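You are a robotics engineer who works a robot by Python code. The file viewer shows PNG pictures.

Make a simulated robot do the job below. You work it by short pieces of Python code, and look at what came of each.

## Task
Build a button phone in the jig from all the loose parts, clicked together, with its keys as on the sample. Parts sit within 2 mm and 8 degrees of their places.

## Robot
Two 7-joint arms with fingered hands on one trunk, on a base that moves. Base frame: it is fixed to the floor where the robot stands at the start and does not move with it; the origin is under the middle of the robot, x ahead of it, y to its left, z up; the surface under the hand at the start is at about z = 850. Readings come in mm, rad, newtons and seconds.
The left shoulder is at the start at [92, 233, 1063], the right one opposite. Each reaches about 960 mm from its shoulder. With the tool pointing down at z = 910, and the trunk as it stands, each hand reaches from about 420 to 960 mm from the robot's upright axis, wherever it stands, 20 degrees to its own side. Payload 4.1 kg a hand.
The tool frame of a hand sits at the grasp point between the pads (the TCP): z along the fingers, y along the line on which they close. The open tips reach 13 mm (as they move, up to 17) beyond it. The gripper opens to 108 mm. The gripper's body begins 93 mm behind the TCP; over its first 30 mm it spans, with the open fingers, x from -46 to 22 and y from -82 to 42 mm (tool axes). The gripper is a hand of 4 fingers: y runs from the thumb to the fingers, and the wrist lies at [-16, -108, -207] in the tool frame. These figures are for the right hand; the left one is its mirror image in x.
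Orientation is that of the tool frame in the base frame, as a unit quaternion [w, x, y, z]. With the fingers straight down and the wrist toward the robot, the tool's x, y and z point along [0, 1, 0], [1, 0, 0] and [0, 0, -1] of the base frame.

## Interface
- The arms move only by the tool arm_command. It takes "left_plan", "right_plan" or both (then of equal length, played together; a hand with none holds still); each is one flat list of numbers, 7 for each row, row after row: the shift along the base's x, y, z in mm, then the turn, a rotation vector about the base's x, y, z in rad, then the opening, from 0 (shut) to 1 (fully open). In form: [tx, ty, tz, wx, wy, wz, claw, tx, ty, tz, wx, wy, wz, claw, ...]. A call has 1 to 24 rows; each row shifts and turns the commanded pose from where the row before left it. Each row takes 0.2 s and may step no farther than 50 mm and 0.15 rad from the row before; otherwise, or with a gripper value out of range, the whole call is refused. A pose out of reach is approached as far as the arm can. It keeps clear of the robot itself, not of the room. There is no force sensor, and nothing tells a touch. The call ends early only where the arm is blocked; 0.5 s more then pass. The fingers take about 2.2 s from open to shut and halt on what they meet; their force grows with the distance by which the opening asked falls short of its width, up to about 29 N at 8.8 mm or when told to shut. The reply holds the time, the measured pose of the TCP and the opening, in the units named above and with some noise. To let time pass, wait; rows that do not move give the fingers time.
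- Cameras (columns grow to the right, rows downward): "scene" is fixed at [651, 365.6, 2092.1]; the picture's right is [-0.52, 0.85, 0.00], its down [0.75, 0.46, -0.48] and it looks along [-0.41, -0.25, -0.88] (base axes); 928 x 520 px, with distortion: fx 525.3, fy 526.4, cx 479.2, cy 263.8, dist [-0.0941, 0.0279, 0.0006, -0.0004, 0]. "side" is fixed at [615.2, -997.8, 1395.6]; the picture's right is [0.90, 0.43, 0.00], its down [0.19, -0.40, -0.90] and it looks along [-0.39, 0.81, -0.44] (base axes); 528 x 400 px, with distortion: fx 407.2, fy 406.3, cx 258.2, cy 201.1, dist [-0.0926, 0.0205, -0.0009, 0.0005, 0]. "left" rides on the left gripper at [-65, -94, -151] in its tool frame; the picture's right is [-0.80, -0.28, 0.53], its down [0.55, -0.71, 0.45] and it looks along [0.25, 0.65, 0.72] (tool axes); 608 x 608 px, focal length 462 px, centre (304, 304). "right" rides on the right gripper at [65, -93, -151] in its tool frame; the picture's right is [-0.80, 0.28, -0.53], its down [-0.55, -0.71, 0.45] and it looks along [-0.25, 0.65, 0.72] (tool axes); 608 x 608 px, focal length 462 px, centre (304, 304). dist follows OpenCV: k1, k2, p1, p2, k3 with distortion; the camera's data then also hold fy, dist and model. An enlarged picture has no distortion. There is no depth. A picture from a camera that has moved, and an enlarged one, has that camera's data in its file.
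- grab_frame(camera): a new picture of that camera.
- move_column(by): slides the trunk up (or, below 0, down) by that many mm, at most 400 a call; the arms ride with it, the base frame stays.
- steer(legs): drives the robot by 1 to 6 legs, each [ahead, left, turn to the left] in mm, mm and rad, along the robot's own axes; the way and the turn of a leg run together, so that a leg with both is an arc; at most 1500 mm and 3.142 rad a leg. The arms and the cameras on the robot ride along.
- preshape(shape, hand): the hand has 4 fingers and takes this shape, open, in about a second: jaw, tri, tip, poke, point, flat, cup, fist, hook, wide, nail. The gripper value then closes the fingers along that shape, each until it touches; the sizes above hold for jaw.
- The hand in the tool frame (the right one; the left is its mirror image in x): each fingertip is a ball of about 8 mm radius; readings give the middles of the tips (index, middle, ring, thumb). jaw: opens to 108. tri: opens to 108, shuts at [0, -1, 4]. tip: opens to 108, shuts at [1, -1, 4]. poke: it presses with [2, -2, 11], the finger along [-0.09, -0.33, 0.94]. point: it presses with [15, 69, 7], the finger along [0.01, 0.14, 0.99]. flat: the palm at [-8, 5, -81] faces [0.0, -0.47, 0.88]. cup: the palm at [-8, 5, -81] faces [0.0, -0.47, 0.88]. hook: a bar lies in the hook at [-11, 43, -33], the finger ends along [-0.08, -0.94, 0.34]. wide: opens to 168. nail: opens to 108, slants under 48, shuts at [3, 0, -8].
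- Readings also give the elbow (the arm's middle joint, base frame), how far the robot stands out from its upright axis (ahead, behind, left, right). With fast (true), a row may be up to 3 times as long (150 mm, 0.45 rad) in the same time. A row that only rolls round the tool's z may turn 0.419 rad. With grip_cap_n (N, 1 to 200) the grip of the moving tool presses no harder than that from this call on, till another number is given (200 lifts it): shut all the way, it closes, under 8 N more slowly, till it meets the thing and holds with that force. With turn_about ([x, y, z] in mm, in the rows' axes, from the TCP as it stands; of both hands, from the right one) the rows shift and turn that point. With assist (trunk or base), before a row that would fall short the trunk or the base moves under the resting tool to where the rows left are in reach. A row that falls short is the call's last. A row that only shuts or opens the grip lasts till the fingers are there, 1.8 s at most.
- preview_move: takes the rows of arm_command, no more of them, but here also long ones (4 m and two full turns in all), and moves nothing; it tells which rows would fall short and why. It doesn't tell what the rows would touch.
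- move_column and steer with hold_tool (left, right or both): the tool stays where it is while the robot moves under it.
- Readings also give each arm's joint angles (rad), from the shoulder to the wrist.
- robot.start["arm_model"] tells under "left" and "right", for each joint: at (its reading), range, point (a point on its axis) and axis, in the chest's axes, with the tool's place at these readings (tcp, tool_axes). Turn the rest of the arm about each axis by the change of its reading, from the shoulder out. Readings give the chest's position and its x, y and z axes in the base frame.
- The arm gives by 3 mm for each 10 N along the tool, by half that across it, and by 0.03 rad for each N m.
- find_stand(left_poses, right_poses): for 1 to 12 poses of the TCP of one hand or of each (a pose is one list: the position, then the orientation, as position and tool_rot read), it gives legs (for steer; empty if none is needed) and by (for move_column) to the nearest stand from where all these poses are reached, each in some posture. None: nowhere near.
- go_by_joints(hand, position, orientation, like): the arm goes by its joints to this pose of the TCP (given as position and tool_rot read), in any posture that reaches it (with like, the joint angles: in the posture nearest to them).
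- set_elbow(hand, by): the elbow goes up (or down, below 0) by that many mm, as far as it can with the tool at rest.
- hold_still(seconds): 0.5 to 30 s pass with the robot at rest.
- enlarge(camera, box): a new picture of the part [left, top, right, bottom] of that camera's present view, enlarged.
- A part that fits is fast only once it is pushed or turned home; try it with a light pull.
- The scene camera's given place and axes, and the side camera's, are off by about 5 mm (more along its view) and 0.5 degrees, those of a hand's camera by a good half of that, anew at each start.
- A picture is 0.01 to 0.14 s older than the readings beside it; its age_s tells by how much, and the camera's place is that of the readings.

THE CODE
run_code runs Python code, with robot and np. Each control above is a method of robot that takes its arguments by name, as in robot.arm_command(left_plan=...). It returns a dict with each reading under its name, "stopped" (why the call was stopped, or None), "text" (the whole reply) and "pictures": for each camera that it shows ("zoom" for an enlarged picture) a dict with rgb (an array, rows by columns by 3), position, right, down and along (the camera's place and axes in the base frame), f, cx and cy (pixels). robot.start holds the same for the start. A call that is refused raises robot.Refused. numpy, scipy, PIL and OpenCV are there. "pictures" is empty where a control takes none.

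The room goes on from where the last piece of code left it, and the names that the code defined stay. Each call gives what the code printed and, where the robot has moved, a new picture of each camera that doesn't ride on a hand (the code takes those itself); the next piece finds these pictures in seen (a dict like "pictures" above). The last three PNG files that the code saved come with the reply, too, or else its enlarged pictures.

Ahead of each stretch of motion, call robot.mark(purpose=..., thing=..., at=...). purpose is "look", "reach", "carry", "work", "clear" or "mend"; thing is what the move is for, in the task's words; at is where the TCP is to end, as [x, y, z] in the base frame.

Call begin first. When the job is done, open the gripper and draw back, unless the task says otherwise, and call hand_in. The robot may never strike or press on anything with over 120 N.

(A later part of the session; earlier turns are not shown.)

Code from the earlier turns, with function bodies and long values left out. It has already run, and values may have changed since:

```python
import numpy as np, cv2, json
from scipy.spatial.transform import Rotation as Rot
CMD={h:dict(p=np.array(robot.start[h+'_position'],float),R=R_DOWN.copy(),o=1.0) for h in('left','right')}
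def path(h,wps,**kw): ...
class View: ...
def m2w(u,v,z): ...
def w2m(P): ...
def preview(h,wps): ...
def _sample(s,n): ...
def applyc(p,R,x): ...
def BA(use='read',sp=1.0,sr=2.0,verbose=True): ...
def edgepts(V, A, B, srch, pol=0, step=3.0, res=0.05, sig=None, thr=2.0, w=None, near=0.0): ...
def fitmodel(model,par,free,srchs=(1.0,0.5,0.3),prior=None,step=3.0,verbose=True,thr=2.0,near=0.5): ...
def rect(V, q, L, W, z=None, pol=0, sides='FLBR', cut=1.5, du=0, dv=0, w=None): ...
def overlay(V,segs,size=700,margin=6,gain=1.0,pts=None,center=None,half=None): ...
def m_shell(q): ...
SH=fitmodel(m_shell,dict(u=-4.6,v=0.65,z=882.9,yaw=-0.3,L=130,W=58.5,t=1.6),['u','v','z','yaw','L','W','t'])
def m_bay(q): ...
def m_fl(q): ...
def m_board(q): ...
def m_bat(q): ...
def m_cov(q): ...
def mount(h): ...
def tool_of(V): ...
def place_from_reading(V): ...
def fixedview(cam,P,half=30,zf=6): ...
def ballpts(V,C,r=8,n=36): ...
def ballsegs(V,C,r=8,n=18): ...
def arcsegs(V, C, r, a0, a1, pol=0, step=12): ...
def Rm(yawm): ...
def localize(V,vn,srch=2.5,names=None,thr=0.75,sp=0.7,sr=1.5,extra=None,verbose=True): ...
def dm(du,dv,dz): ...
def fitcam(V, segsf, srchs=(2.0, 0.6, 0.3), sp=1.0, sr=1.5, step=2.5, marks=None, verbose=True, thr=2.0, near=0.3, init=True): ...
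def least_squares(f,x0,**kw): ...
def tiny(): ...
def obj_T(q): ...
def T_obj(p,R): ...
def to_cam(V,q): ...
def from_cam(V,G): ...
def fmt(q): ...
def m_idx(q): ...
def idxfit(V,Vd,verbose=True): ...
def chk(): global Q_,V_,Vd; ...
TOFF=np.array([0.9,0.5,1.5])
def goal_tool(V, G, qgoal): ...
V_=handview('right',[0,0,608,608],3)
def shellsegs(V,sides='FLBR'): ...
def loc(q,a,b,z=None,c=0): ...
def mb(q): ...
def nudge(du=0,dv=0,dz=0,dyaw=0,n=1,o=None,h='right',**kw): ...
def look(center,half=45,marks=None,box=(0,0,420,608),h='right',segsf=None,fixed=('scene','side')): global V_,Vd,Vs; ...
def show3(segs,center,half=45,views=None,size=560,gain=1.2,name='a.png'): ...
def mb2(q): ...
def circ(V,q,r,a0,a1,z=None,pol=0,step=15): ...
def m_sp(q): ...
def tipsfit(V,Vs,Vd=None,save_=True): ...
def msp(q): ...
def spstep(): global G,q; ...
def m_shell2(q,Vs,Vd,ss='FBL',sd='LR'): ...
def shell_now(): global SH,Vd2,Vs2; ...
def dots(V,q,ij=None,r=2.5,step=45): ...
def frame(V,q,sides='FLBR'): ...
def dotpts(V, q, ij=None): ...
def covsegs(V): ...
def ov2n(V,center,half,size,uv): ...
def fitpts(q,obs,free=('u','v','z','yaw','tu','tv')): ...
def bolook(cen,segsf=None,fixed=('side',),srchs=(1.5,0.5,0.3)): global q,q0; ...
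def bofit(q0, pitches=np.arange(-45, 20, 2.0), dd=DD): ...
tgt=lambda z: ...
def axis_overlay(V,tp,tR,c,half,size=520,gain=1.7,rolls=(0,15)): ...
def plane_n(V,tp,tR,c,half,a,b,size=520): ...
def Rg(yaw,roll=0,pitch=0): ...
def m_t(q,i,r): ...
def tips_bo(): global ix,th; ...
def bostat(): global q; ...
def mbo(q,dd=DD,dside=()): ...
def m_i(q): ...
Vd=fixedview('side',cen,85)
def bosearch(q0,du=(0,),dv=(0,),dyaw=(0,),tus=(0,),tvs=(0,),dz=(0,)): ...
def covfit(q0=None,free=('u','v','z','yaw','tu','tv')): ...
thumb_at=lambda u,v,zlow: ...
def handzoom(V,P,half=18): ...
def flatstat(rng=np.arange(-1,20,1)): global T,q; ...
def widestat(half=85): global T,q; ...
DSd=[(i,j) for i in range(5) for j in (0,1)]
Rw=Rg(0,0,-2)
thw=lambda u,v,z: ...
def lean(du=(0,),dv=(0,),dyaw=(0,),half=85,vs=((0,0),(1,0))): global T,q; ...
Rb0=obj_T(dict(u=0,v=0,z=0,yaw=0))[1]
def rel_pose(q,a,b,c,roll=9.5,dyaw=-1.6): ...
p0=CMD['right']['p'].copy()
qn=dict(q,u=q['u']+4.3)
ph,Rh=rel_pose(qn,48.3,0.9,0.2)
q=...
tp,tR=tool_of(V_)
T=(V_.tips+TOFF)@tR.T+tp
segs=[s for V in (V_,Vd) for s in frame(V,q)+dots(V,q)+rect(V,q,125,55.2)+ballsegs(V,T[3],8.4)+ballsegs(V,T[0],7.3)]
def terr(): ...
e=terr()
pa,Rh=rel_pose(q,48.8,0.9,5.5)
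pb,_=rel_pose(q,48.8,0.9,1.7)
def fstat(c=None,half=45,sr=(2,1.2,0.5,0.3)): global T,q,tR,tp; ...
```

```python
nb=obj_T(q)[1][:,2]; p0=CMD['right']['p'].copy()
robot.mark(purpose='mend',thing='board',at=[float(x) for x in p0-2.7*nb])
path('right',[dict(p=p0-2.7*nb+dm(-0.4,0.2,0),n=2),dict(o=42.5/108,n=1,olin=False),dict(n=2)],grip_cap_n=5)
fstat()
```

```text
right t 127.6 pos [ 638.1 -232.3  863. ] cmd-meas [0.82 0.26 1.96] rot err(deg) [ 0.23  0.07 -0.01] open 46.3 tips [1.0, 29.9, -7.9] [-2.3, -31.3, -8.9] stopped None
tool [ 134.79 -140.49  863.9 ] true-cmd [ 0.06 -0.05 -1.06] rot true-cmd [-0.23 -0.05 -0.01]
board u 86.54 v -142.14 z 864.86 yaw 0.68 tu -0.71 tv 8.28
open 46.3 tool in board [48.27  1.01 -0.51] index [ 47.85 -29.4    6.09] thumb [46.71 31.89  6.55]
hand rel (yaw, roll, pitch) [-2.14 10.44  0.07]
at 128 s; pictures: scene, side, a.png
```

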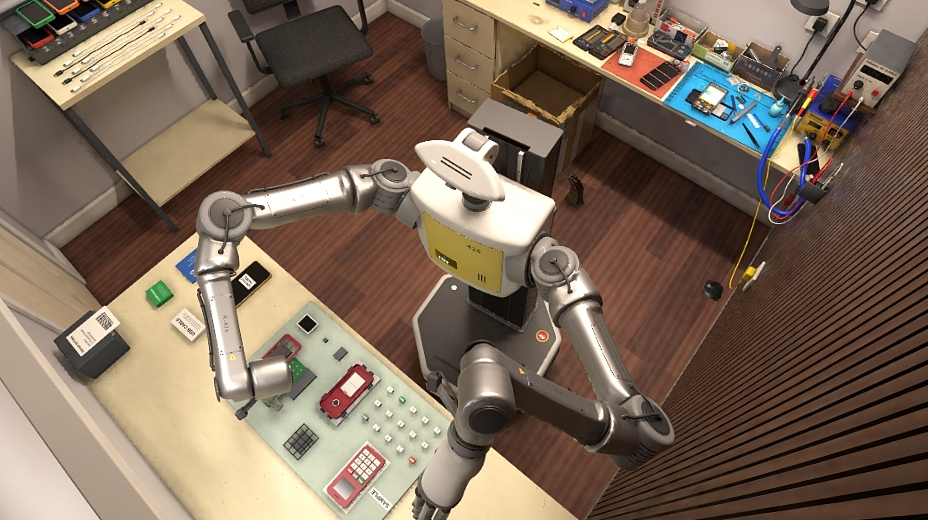

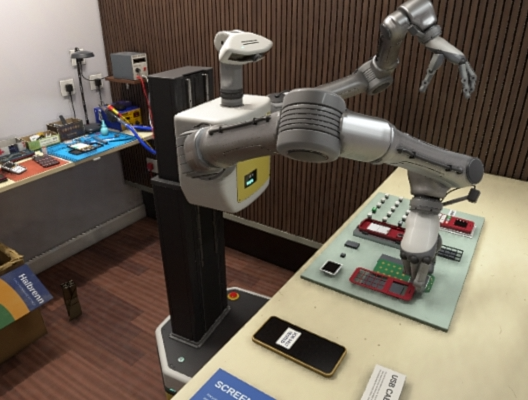

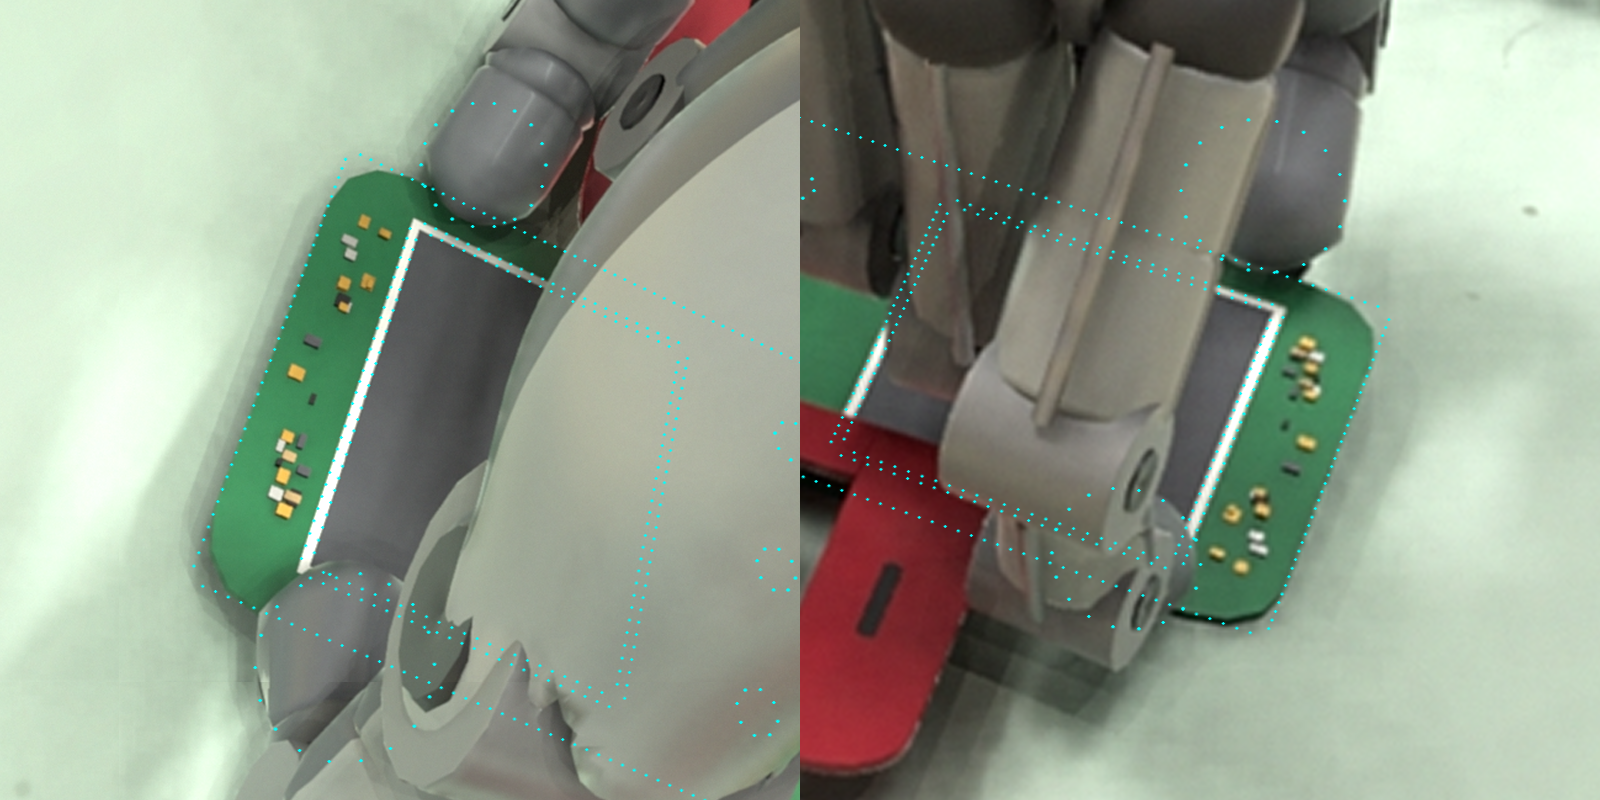

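```python
G=to_cam(V_,q); e=terr(); q_g0=dict(q); V_g0=V_
def bpose(qq,G_=None):
    p,R=goal_tool(V_,G_ or G,qq); tp,tR=tool_of(V_)
    return dict(p=p-(tp-V_.cmd['p']),R=R@tR.T@V_.cmd['R'])
w1=bpose(dict(q,v=q['v']+9,z=q['z']+2.2)); q2=dict(q,u=78,v=-103,z=872,tv=0,tu=-0.5,yaw=0); w2=bpose(q2)
robot.mark(purpose='mend',thing='board',at=[float(x) for x in w2['p']])
path('right',[dict(w1,n=3),dict(w2,n=6)])
q=dict(q2)
look(loc(q,10,0),70,fixed=('side',),segsf=lambda V:[])
c=dict(q,**from_cam(V_,G)); print('rigid',fmt(c))
fstat(c)
```

```text
right t 129.9 pos [ 634.1 -193.3  873.3] cmd-meas [ 1.99  0.6  -1.17] rot err(deg) [ 0.08  0.02 -0.15] open 46.1 tips [1.0, 29.9, -7.9] [-0.6, -30.3, -9.6] stopped None
tool [ 126.07 -101.    872.27] true-cmd [-0.14  0.94  0.14] rot true-cmd [-0.13  0.1   0.15]
rigid u 77.81 v -102.15 z 873.34 yaw 0.15 tu -0.66 tv 0.08
tool [ 126.08 -101.01  872.27] true-cmd [-0.13  0.93  0.14] rot true-cmd [-0.13  0.1   0.15]
board u 77.87 v -102.40 z 873.17 yaw 0.24 tu -0.71 tv 0.16
open 46.1 tool in board [48.22  1.18 -0.31] index [ 47.74 -29.22   6.33] thumb [48.2  31.01  7.71]
hand rel (yaw, roll, pitch) [-2.23 10.5  -0.01]
at 130 s; pictures: scene, side, a.png
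```

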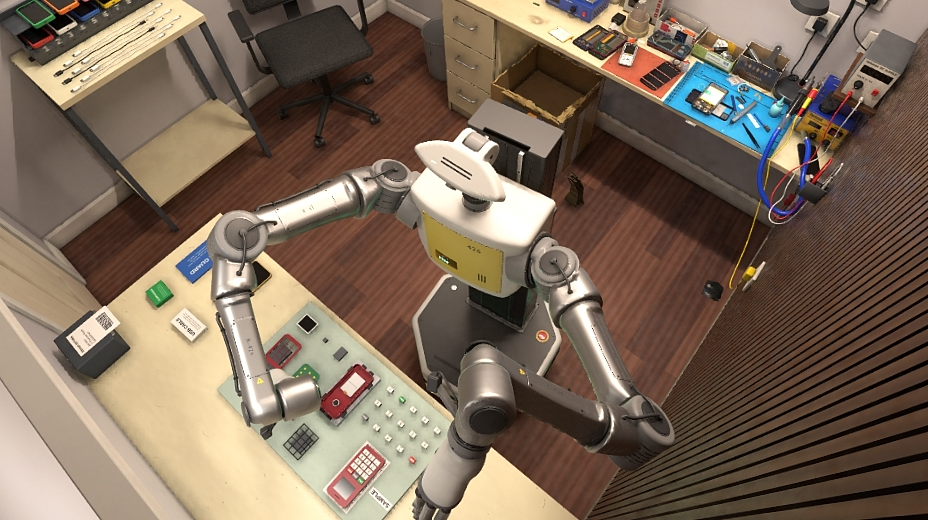

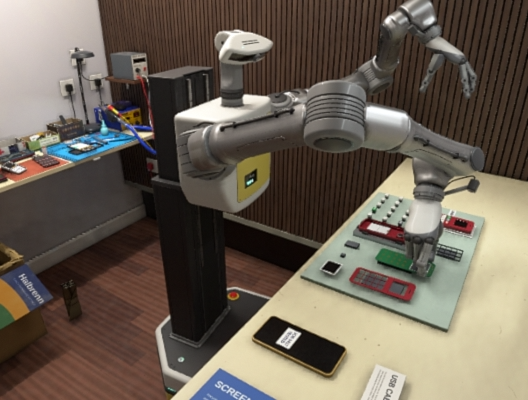

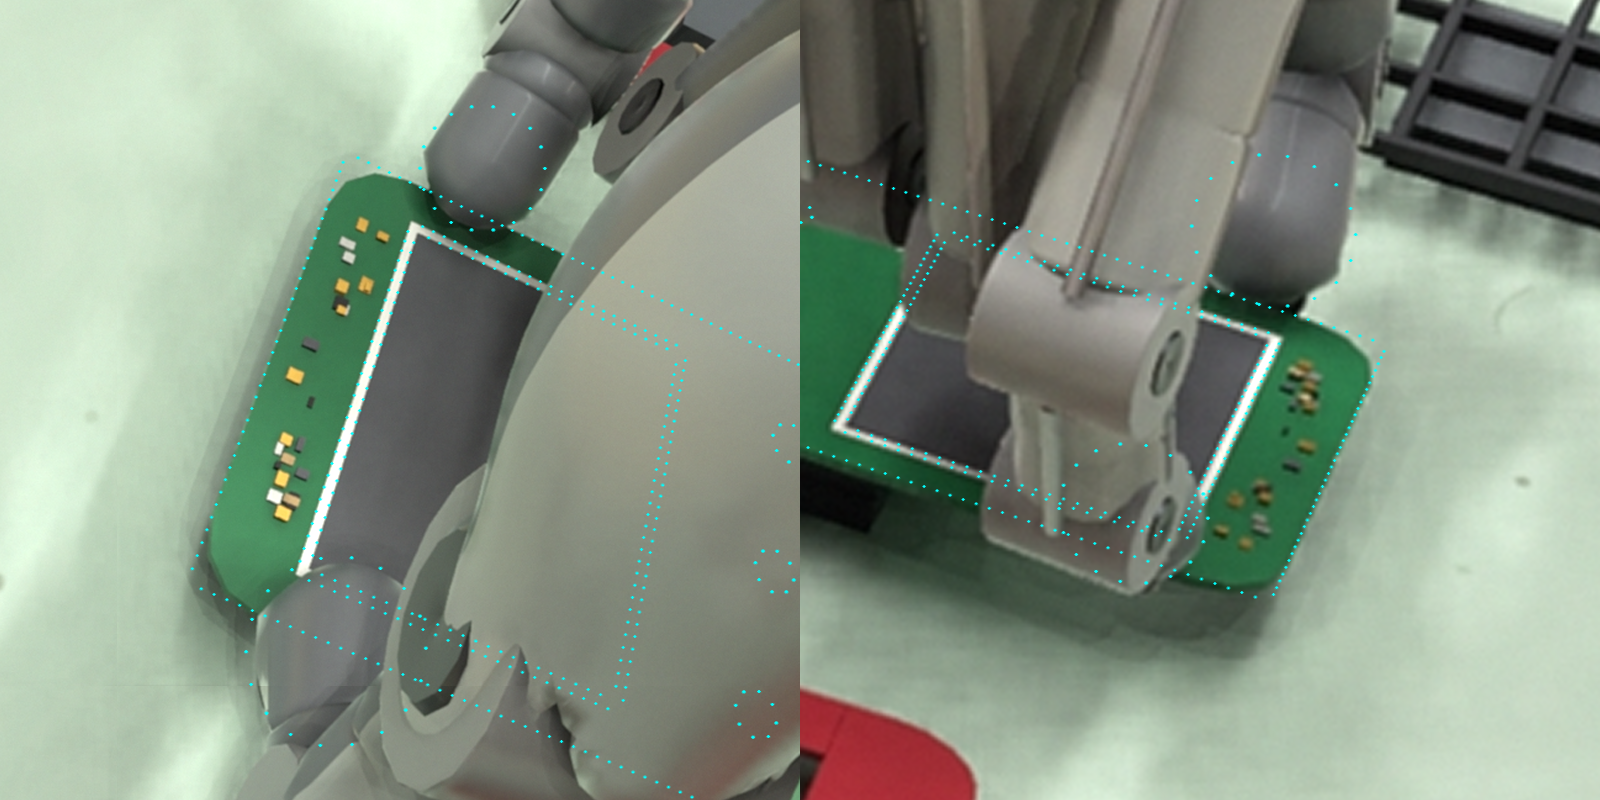

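```python
shell_now(); print(fmt(SH))
G=to_cam(V_,q)
w1=bpose(dict(q,u=70,v=-92,z=890,tu=0,tv=0,yaw=0)); q2=dict(q,u=SH['u'],v=SH['v'],z=889,tv=0,tu=2.2,yaw=SH['yaw']); w2=bpose(dict(q2,z=892)); w3=bpose(q2)
robot.mark(purpose='carry',thing='board',at=[float(x) for x in w3['p']])
path('right',[dict(w1,n=3),dict(w2,n=8),dict(w3,n=1)])
q=dict(q2)
look(loc(q,10,0),70,fixed=('side',),segsf=lambda V:[])
c=dict(q,**from_cam(V_,G)); print('rigid',fmt(c))
fstat(c,half=70)
```

```text
{'u': 0.25, 'v': -0.01, 'yaw': -0.01} | edges 10:0.03/0.05 11:0.01/0.01 11:-0.05/0.05 11:0.09/0.01 34:0.08/0.01 34:-0.00/0.01 35:0.05/0.01
u 0.25 v -0.01 z 882.81 yaw -0.01 tu 0.00 tv 0.00
right t 132.8 pos [573.1 -81.  887.1] cmd-meas [1.05 0.68 3.3 ] rot err(deg) [-0.17 -0.32 -0.16] open 46.1 tips [1.0, 29.9, -7.9] [-0.6, -30.3, -9.6] stopped None
tool [ 47.98   0.26 887.7 ] true-cmd [-0.6   0.03 -2.7 ] rot true-cmd [0.13 0.33 0.1 ]
rigid u -0.22 v -0.87 z 886.38 yaw -0.06 tu 1.93 tv 0.23
tool [ 47.96   0.37 887.74] true-cmd [-0.62  0.14 -2.66] rot true-cmd [0.12 0.32 0.11]
board u -0.19 v -0.73 z 886.03 yaw -0.77 tu 2.21 tv 1.53
open 46.1 tool in board [48.16  1.74 -0.19] index [ 48.09 -28.51   7.13] thumb [47.8  31.74  7.15]
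hand rel (yaw, roll, pitch) [-1.51 10.26 -1.29]
at 133 s; pictures: scene, side, a.png
```

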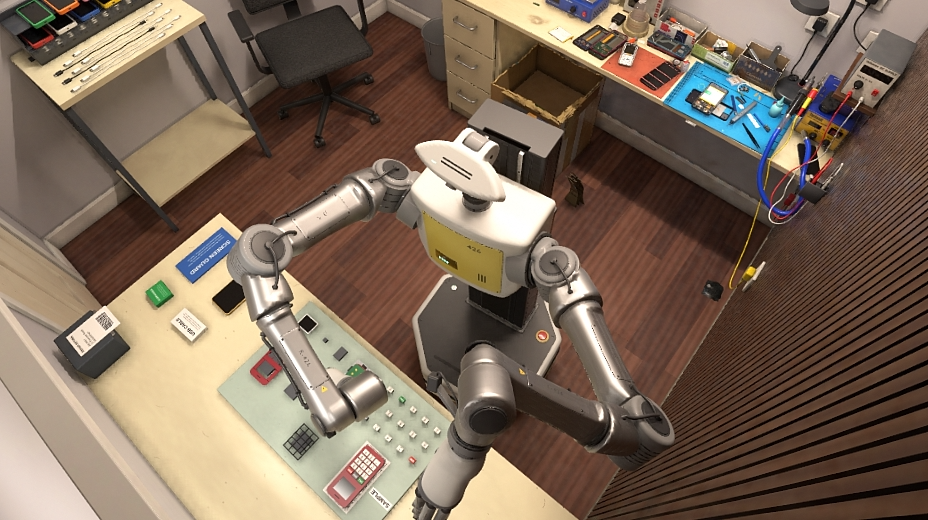

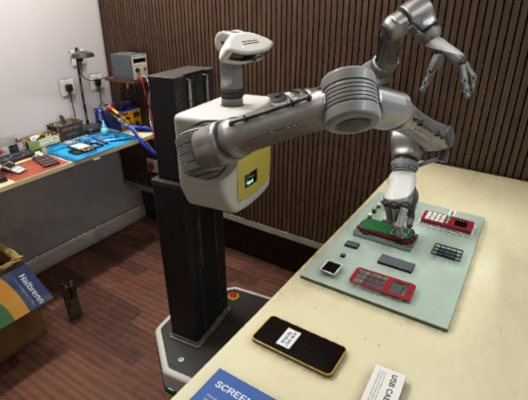

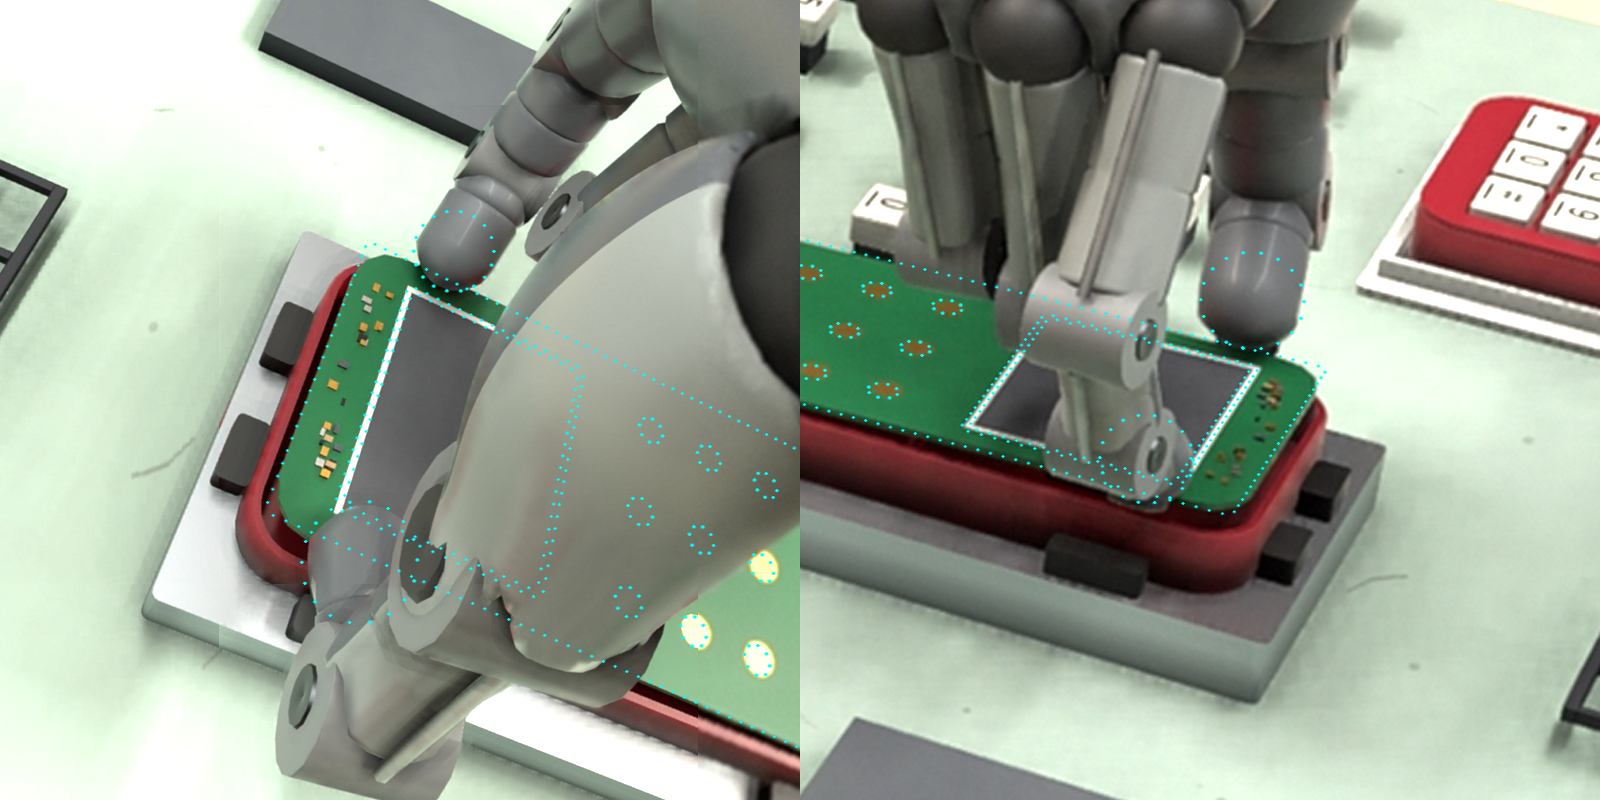

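```python
Vs=fixedview('scene',m2w(-30,0,884),50); Vd=fixedview('side',m2w(0,0,884),75)
Vh=V_; 
for P in (loc(q,-38,16),loc(q,55,0)): handzoom(V_,P,20)
q=fitmodel(lambda q:frame(V_,q,'F')+rect(V_,q,q['fl'],q['fw'],du=q['f0'],pol=1,sides='R',cut=1)[:0]+rect(Vd,q,q['fl'],q['fw'],du=q['f0'],pol=1,sides='FB')+dots(Vd,q,[(i,j) for i in range(5) for j in (1,2)],r=2.62,step=30)+dots(V_,q,[(1,0),(2,0),(3,0)],r=2.62,step=30)+dots(Vs,q,[(4,0),(4,1),(4,2),(3,2)],r=2.62,step=30),c,['u','v','z','yaw','tu','tv'],srchs=(1.5,0.8,0.4),verbose=False,step=1.5); print('board',fmt(q))
segs=[s for V in (V_,Vd,Vs) for s in frame(V,q)+dots(V,q)+rect(V,q,125,55.2)+rect(V,SH,126.4,56.2,cut=9)]
show3(segs,m2w(-40,0,884),40,size=660,gain=1.4)
```

```text
board u 0.08 v -0.32 z 886.33 yaw 0.77 tu 1.77 tv 0.56
at 133 s; pictures: a.png
```

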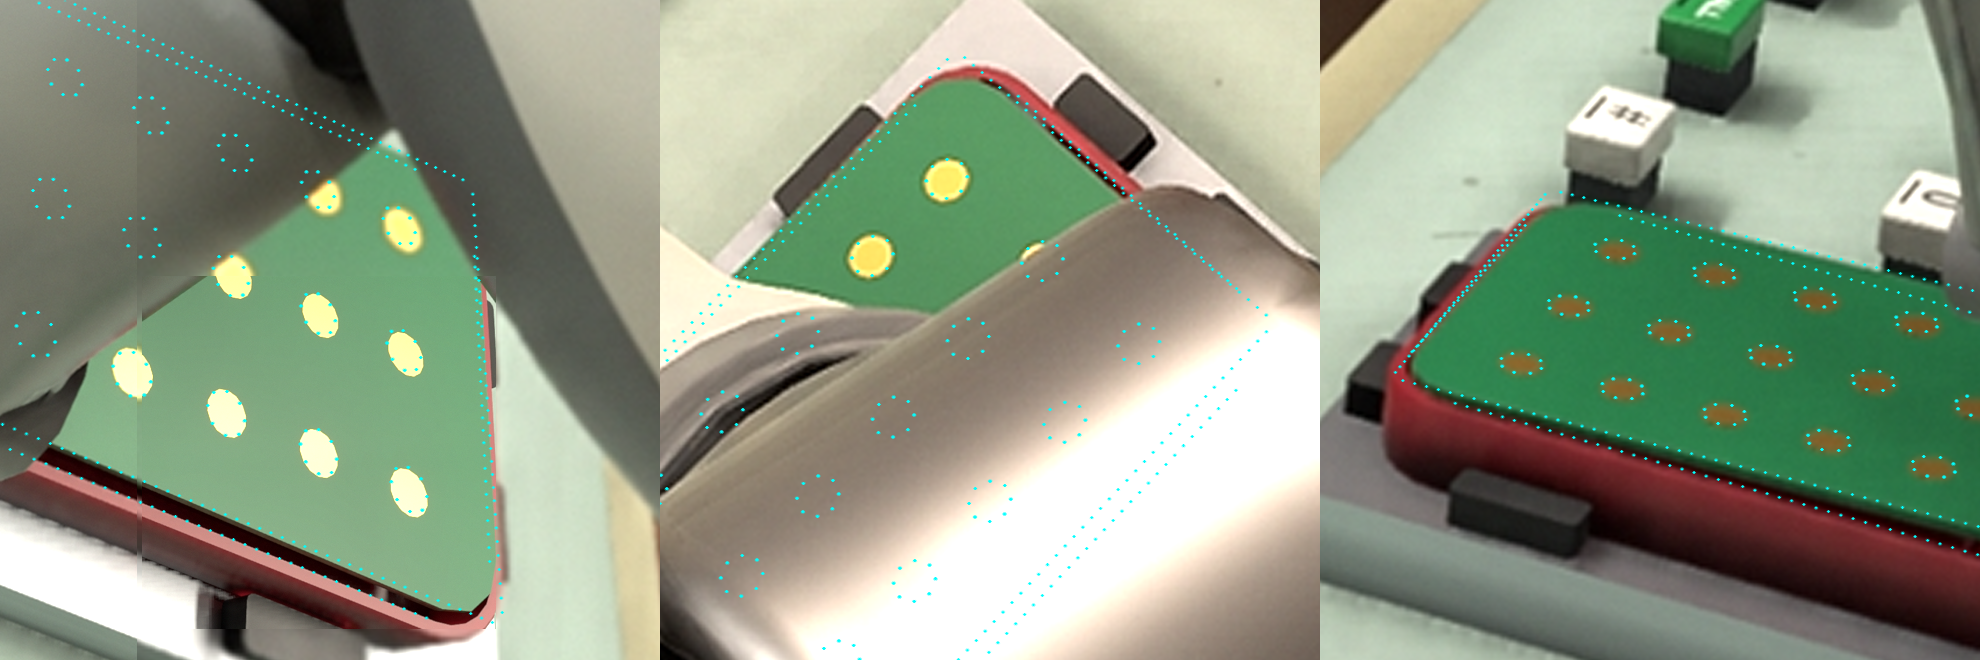

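```python
robot.mark(purpose='carry',thing='board',at=[float(x) for x in m2w(48.4,1.1,885)])
nudge(0.35,0.85,0.2,n=1)
def bstat():
    global q,c,Vs,Vd
    look(m2w(0,0,884),75,fixed=('side',),segsf=lambda V:[]); Vs=fixedview('scene',m2w(-30,0,884),50)
    c=dict(q,**from_cam(V_,G)); print('rigid',fmt(c))
    for P in (loc(c,-38,16),loc(c,55,0)): handzoom(V_,P,20)
    q=fitmodel(lambda q:frame(V_,q,'F')+[(V_,loc(q,44,-22.53),loc(q,51,-22.53),1),(V_,loc(q,44,-21.44),loc(q,51,-21.44),-1)]+rect(Vd,q,q['fl'],q['fw'],du=q['f0'],pol=1,sides='FB')+dots(Vd,q,[(i,j) for i in range(5) for j in (1,2)],r=2.62,step=30)+dots(V_,q,[(2,0),(3,0),(4,0),(3,1),(4,1)],r=2.62,step=30)+dots(Vs,q,[(4,2),(3,2)],r=2.62,step=30),c,['u','v','z','yaw','tu','tv'],srchs=(1.5,0.8,0.4),verbose=False,step=1.0); print('board',fmt(q))
    print('rear',w2m(loc(q,-62.5,0)),'front',w2m(loc(q,62.5,0)))
    segs=[s for V in (V_,Vd,Vs) for s in frame(V,q)+dots(V,q)+rect(V,q,125,55.2)]
    show3(segs,m2w(0,0,884),72,views=(V_,Vd),size=900,gain=1.3)
bstat()
```

```text
right t 133.2 pos [575.5 -80.5 887.7] cmd-meas [-0.88  0.97  2.9 ] rot err(deg) [-0.17 -0.32 -0.16] open 46.1 tips [1.0, 29.9, -7.9] [-0.6, -30.3, -9.6] stopped None
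tool [ 49.24   0.91 887.92] true-cmd [ 0.31 -0.17 -2.68] rot true-cmd [0.14 0.36 0.1 ]
rigid u 1.03 v -0.23 z 886.62 yaw -0.05 tu 1.90 tv 0.23
board u 1.04 v -0.20 z 886.60 yaw -0.07 tu 1.91 tv 0.40
rear [-61.43  -0.13 884.52] front [ 63.51  -0.27 888.68]
at 133 s; pictures: scene, side, a.png
```

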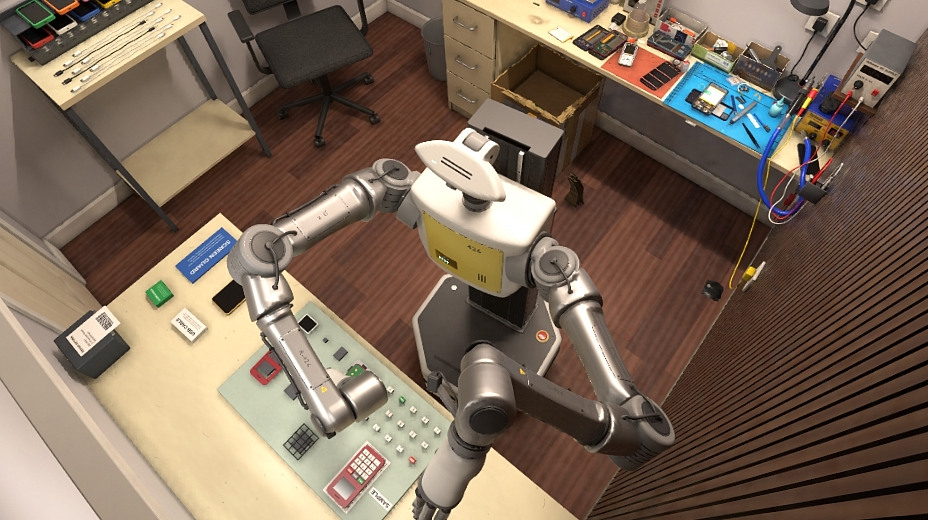

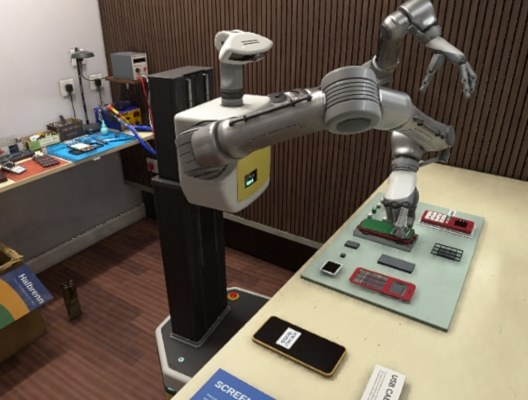

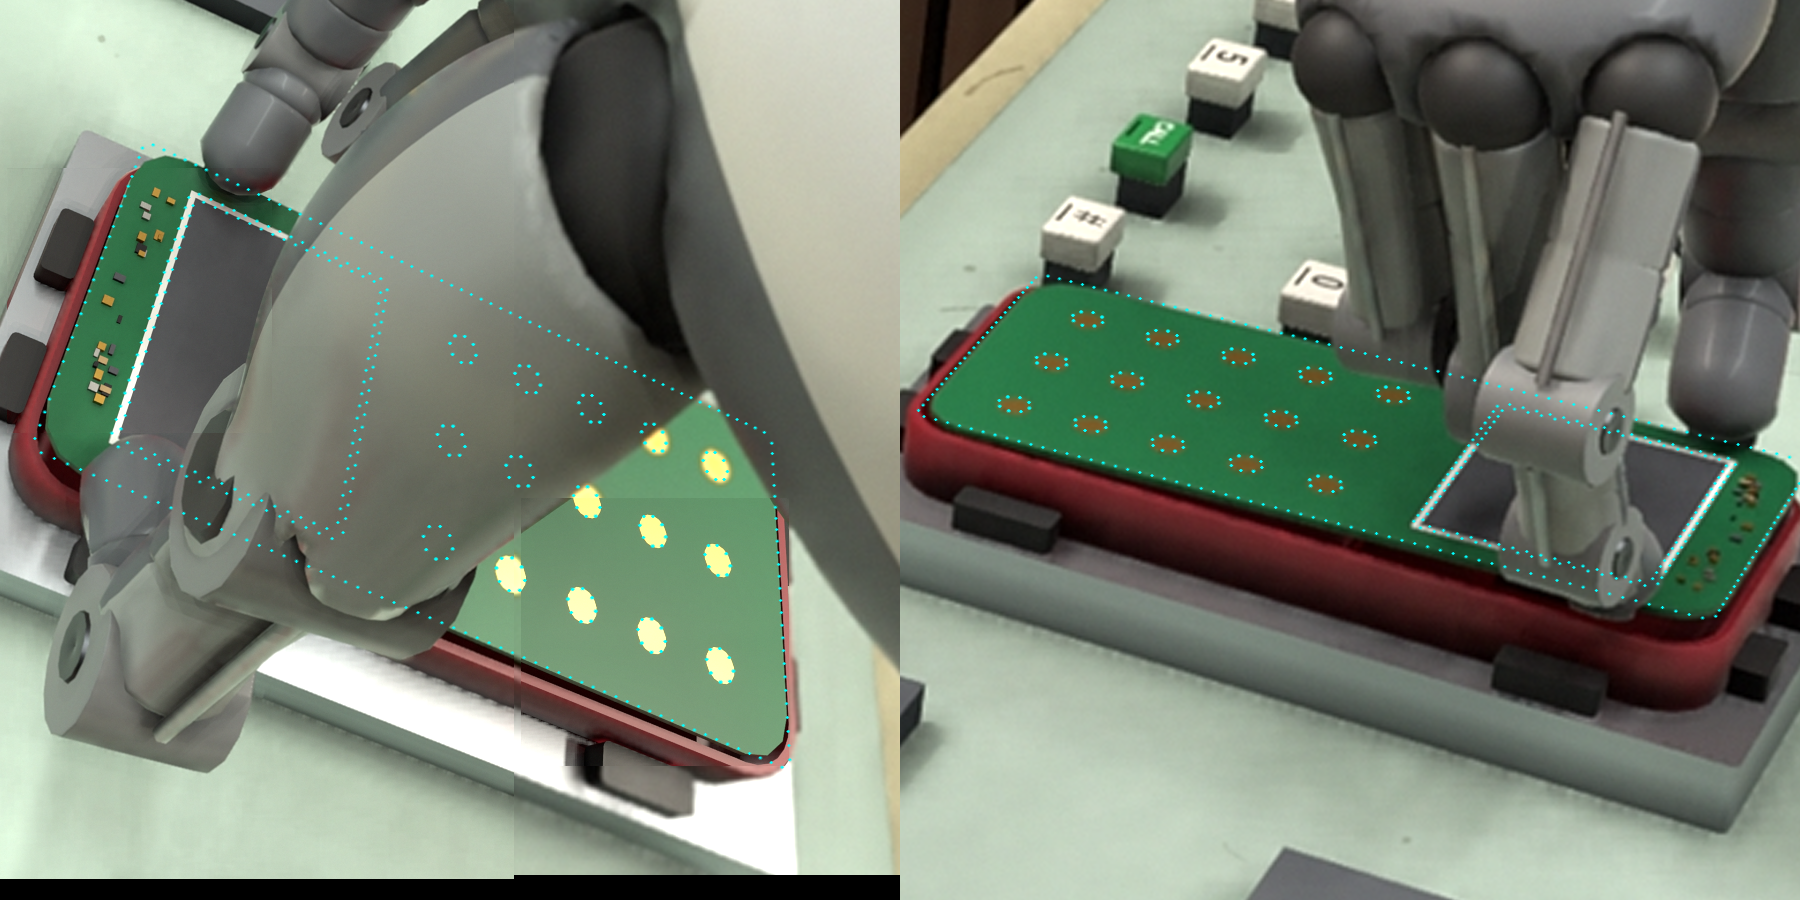

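```python
p0=CMD['right']['p'].copy()
path('right',[dict(p=p0+dm(-0.2,0.15,-1.5),n=1,ease=False),dict(p=p0+dm(-0.8,0.15,-3.1),n=1,ease=False)])
bstat()
```

```text
right t 134.1 pos [573.3 -80.2 886.1] cmd-meas [0.55 0.94 1.4 ] rot err(deg) [-0.17 -0.32 -0.16] open 46.1 tips [1.0, 29.9, -7.9] [-0.6, -30.3, -9.6] stopped None
tool [ 48.67   1.36 886.11] true-cmd [ 0.54  0.13 -1.39] rot true-cmd [0.12 0.35 0.11]
rigid u 0.47 v 0.22 z 884.80 yaw -0.05 tu 1.92 tv 0.22
board u 0.54 v 0.42 z 885.19 yaw -0.03 tu 2.05 tv 0.41
rear [-61.92   0.46 882.95] front [ 63.     0.39 887.43]
at 134 s; pictures: scene, side, a.png
```

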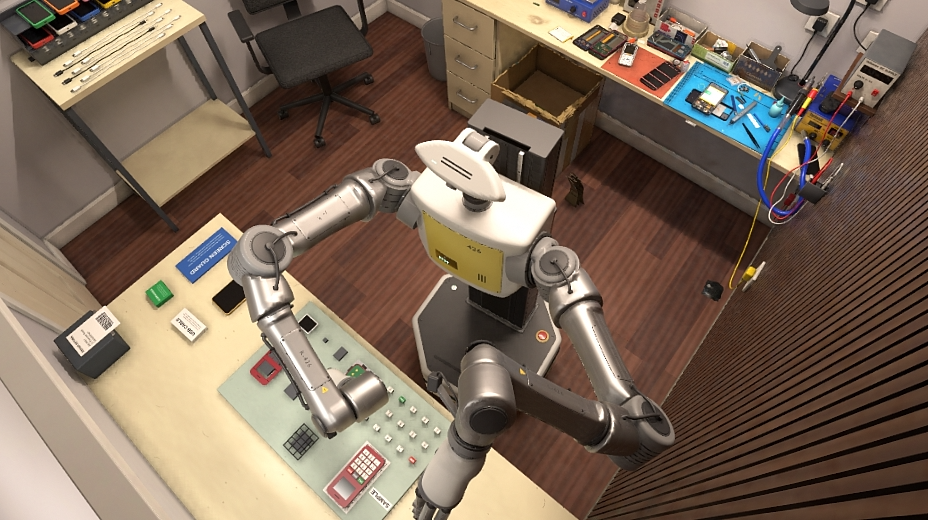

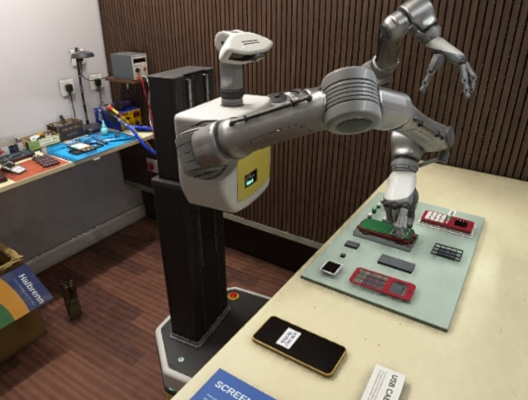

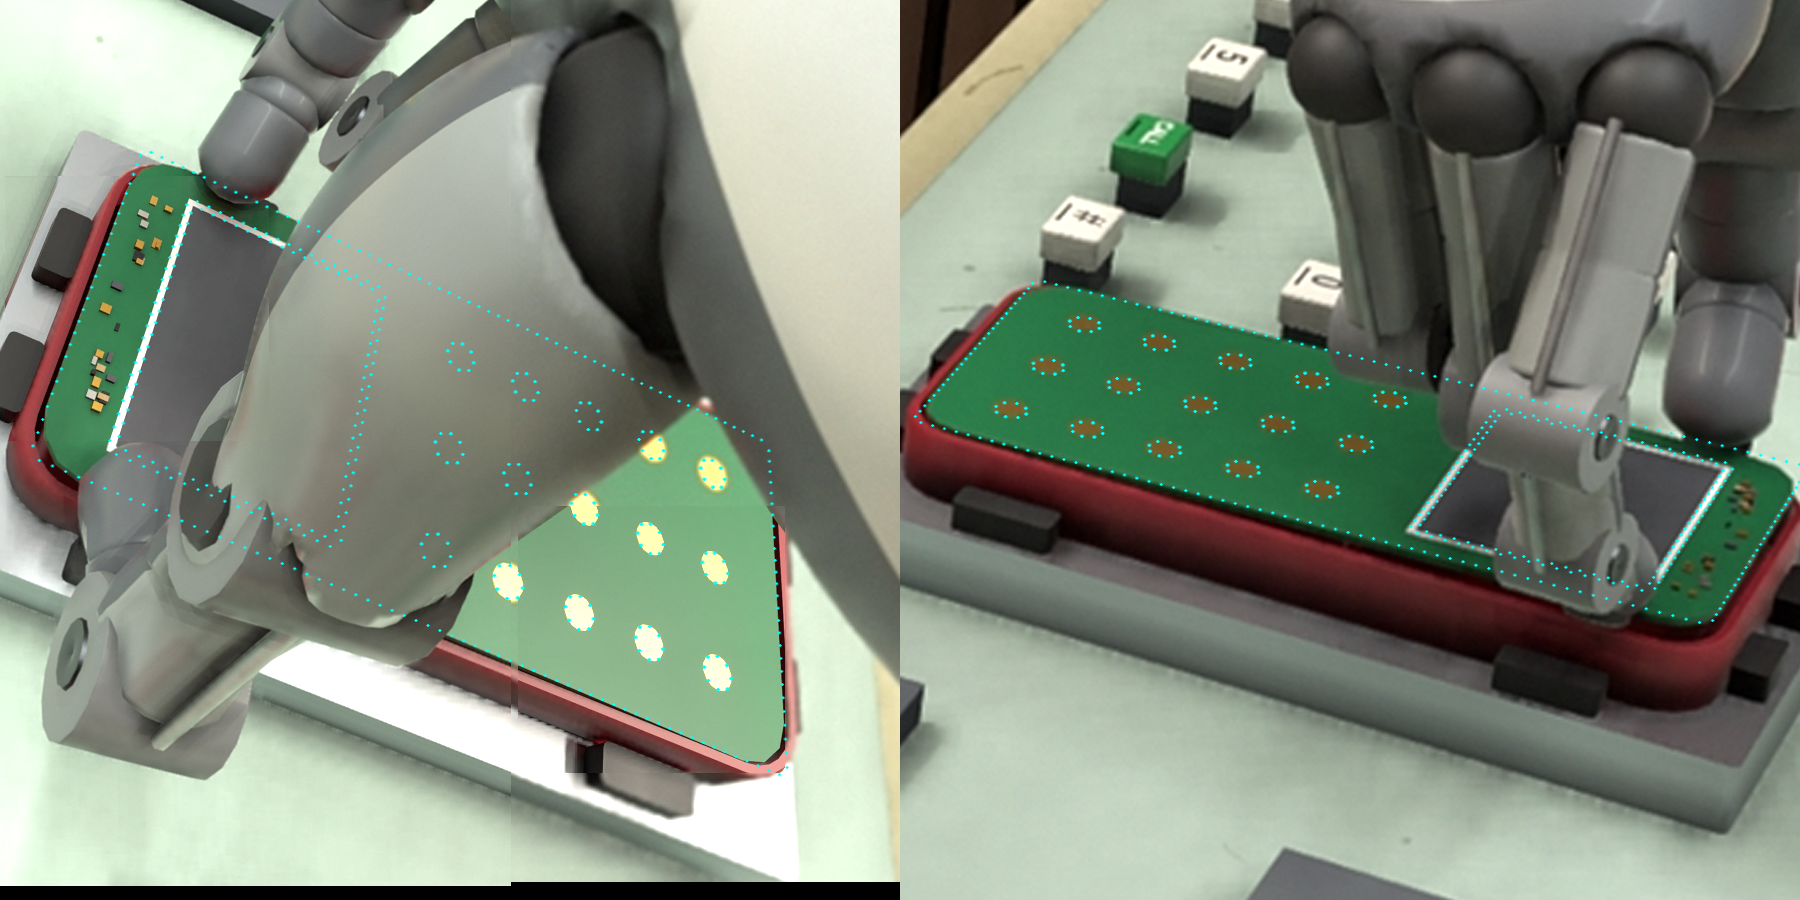

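```python
p0=CMD['right']['p'].copy()
path('right',[dict(p=p0+dm(-0.25,-0.3,-1.1),n=1,ease=False),dict(n=1)])
robot.mark(purpose='clear',thing='board',at=[float(x) for x in p0+dm(-0.25,-0.3,1)])
path('right',[dict(o=49.5/108,n=1,olin=False),dict(p=p0+dm(-0.25,-0.3,1.5),o=53/108,n=2,olin=False)])
def bseat(q0):
    global q,Vs,Vd
    look(m2w(0,0,884),75,fixed=('side',),segsf=lambda V:[]); Vs=fixedview('scene',m2w(-30,0,884),50)
    for P in (loc(q0,-38,16),loc(q0,55,0)): handzoom(V_,P,20)
    q=fitmodel(lambda q:frame(V_,q,'F')+[(V_,loc(q,44,-22.53),loc(q,51,-22.53),1),(V_,loc(q,44,-21.44),loc(q,51,-21.44),-1)]+rect(Vd,q,q['fl'],q['fw'],du=q['f0'],pol=1,sides='FB')+dots(Vd,q,[(i,j) for i in range(5) for j in (0,1)],r=2.62,step=30)+dots(V_,q,[(2,0),(3,0),(4,0),(3,1),(4,1)],r=2.62,step=30)+dots(Vs,q,[(4,2),(3,2)],r=2.62,step=30),q0,['u','v','z','yaw','tu','tv'],srchs=(2,1.2,0.8,0.4),verbose=False,step=1.0); print('board',fmt(q))
    print('rear',w2m(loc(q,-62.5,0)),'front',w2m(loc(q,62.5,0)))
    segs=[s for V in (V_,Vd,Vs) for s in frame(V,q)+dots(V,q)]
    show3(segs,m2w(0,0,884),72,views=(V_,Vd),size=900,gain=1.3)
bseat(dict(q,u=0.25,v=0,z=880.8,yaw=0,tu=0,tv=0))
```

```text
right t 134.6 pos [575.2 -81.6 886.9] cmd-meas [-1.64  2.08 -0.5 ] rot err(deg) [-0.17 -0.32 -0.16] open 46.1 tips [1.0, 29.9, -7.9] [-0.6, -30.3, -9.6] stopped None
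right t 135.7 pos [575.1 -80.1 887.7] cmd-meas [-1.54  0.58  1.3 ] rot err(deg) [ 0.1   0.12 -0.13] open 53.8 tips [-0.3, 35.1, -5.1] [-1.7, -34.9, -5.4] stopped None
tool [ 49.15   1.59 887.07] true-cmd [ 1.28  0.66 -1.93] rot true-cmd [0.01 0.2  0.06]
board u 0.41 v 0.24 z 880.87 yaw 0.16 tu 0.02 tv -0.05
rear [-62.09   0.06 880.84] front [ 62.91   0.42 880.89]
at 136 s; pictures: scene, side, a.png
```

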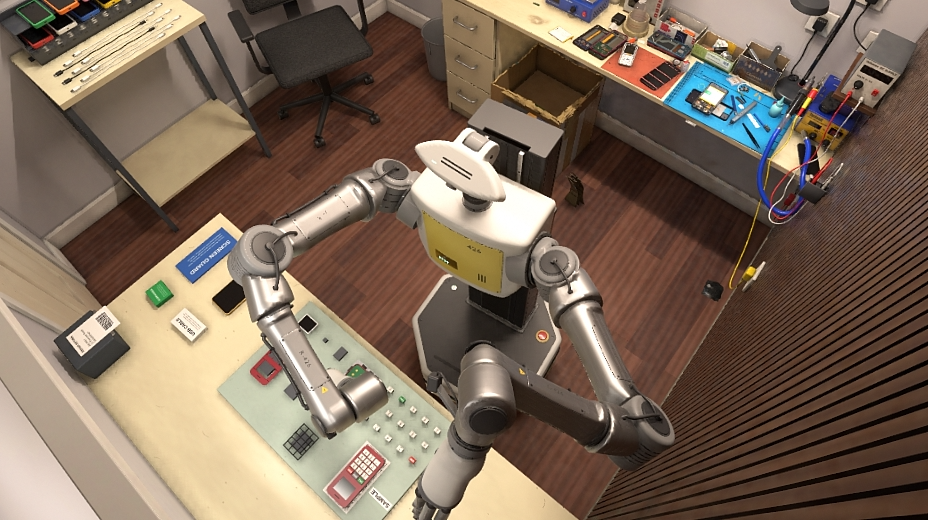

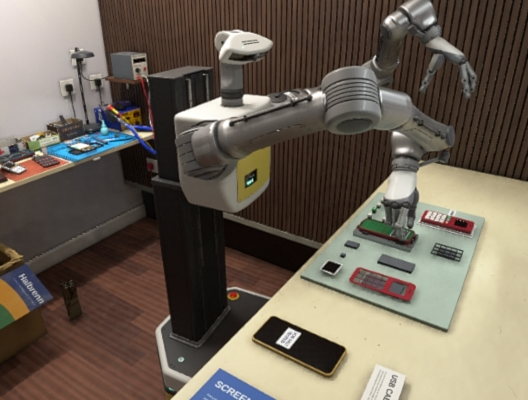

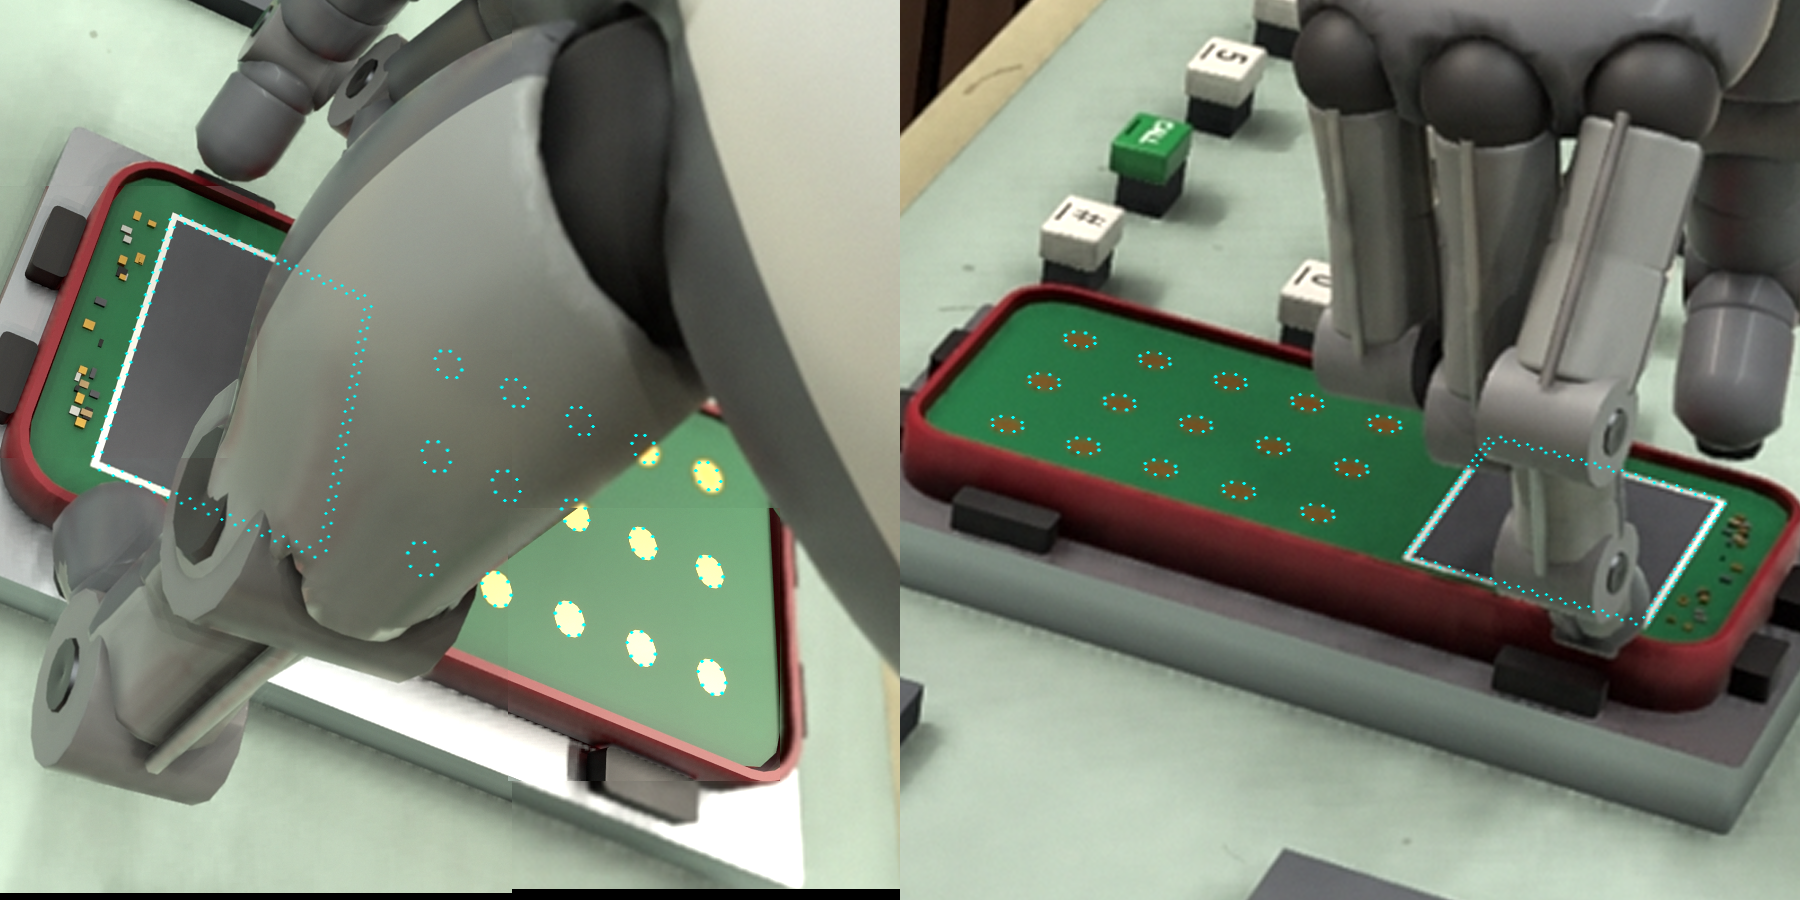

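```python
R90=Rg(-90,0,0)
p0=CMD['right']['p'].copy(); e=dm(0.5,0.3,-1.7)
pp=m2w(-1,0.5,882.4)-e
robot.mark(purpose='work',thing='board',at=[float(x) for x in pp+[0,0,-2]])
path('right',[dict(p=p0+dm(-4,0,5),o=48/108,n=1,olin=False),dict(p=pp+[0,0,4],R=R90,o=30/108,n=4,olin=False),dict(p=pp,n=1,ease=False),dict(p=pp+[0,0,-7],n=4,ease=False),dict(n=1)],grip_cap_n=200)
look(m2w(0,0,884),75,fixed=('side',),segsf=lambda V:[])
def bfit2(q0):
    global q
    q=fitmodel(lambda q:frame(V_,q,'FLRB')+rect(Vd,q,q['fl'],q['fw'],du=q['f0'],pol=1,sides='FL')+dots(Vd,q,[(i,j) for i in (3,4) for j in (0,1)],r=2.62,step=30)+dots(V_,q,[(4,0)],r=2.62,step=30),q0,['u','v','z','yaw','tu','tv'],srchs=(2,1.2,0.8,0.4),verbose=False,step=1.0); print('board',fmt(q))
    print('rear',w2m(loc(q,-62.5,0)),'front',w2m(loc(q,62.5,0)))
    segs=[s for V in (V_,Vd) for s in frame(V,q)+dots(V,q)]
    show3(segs,m2w(0,0,884),72,views=(V_,Vd),size=900,gain=1.3)
bfit2(dict(q,z=880))
```

```text
right t 138.4 pos [523.8 -73.5 881.2] cmd-meas [ 0.81  0.44 -4.1 ] rot err(deg) [ 0.01  0.11 -0.34] open 28.9 tips [1.1, 21.9, -8.2] [-0.3, -21.1, -8.5] stopped None
tool [ -1.18   0.73 880.9 ] true-cmd [0.32 0.53 3.8 ] rot true-cmd [-0.02 -0.24  0.2 ]
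board u 0.09 v -0.05 z 879.60 yaw -0.20 tu 0.04 tv 0.16
rear [-62.41   0.17 879.56] front [ 62.59  -0.26 879.64]
at 138 s; pictures: scene, side, a.png
```

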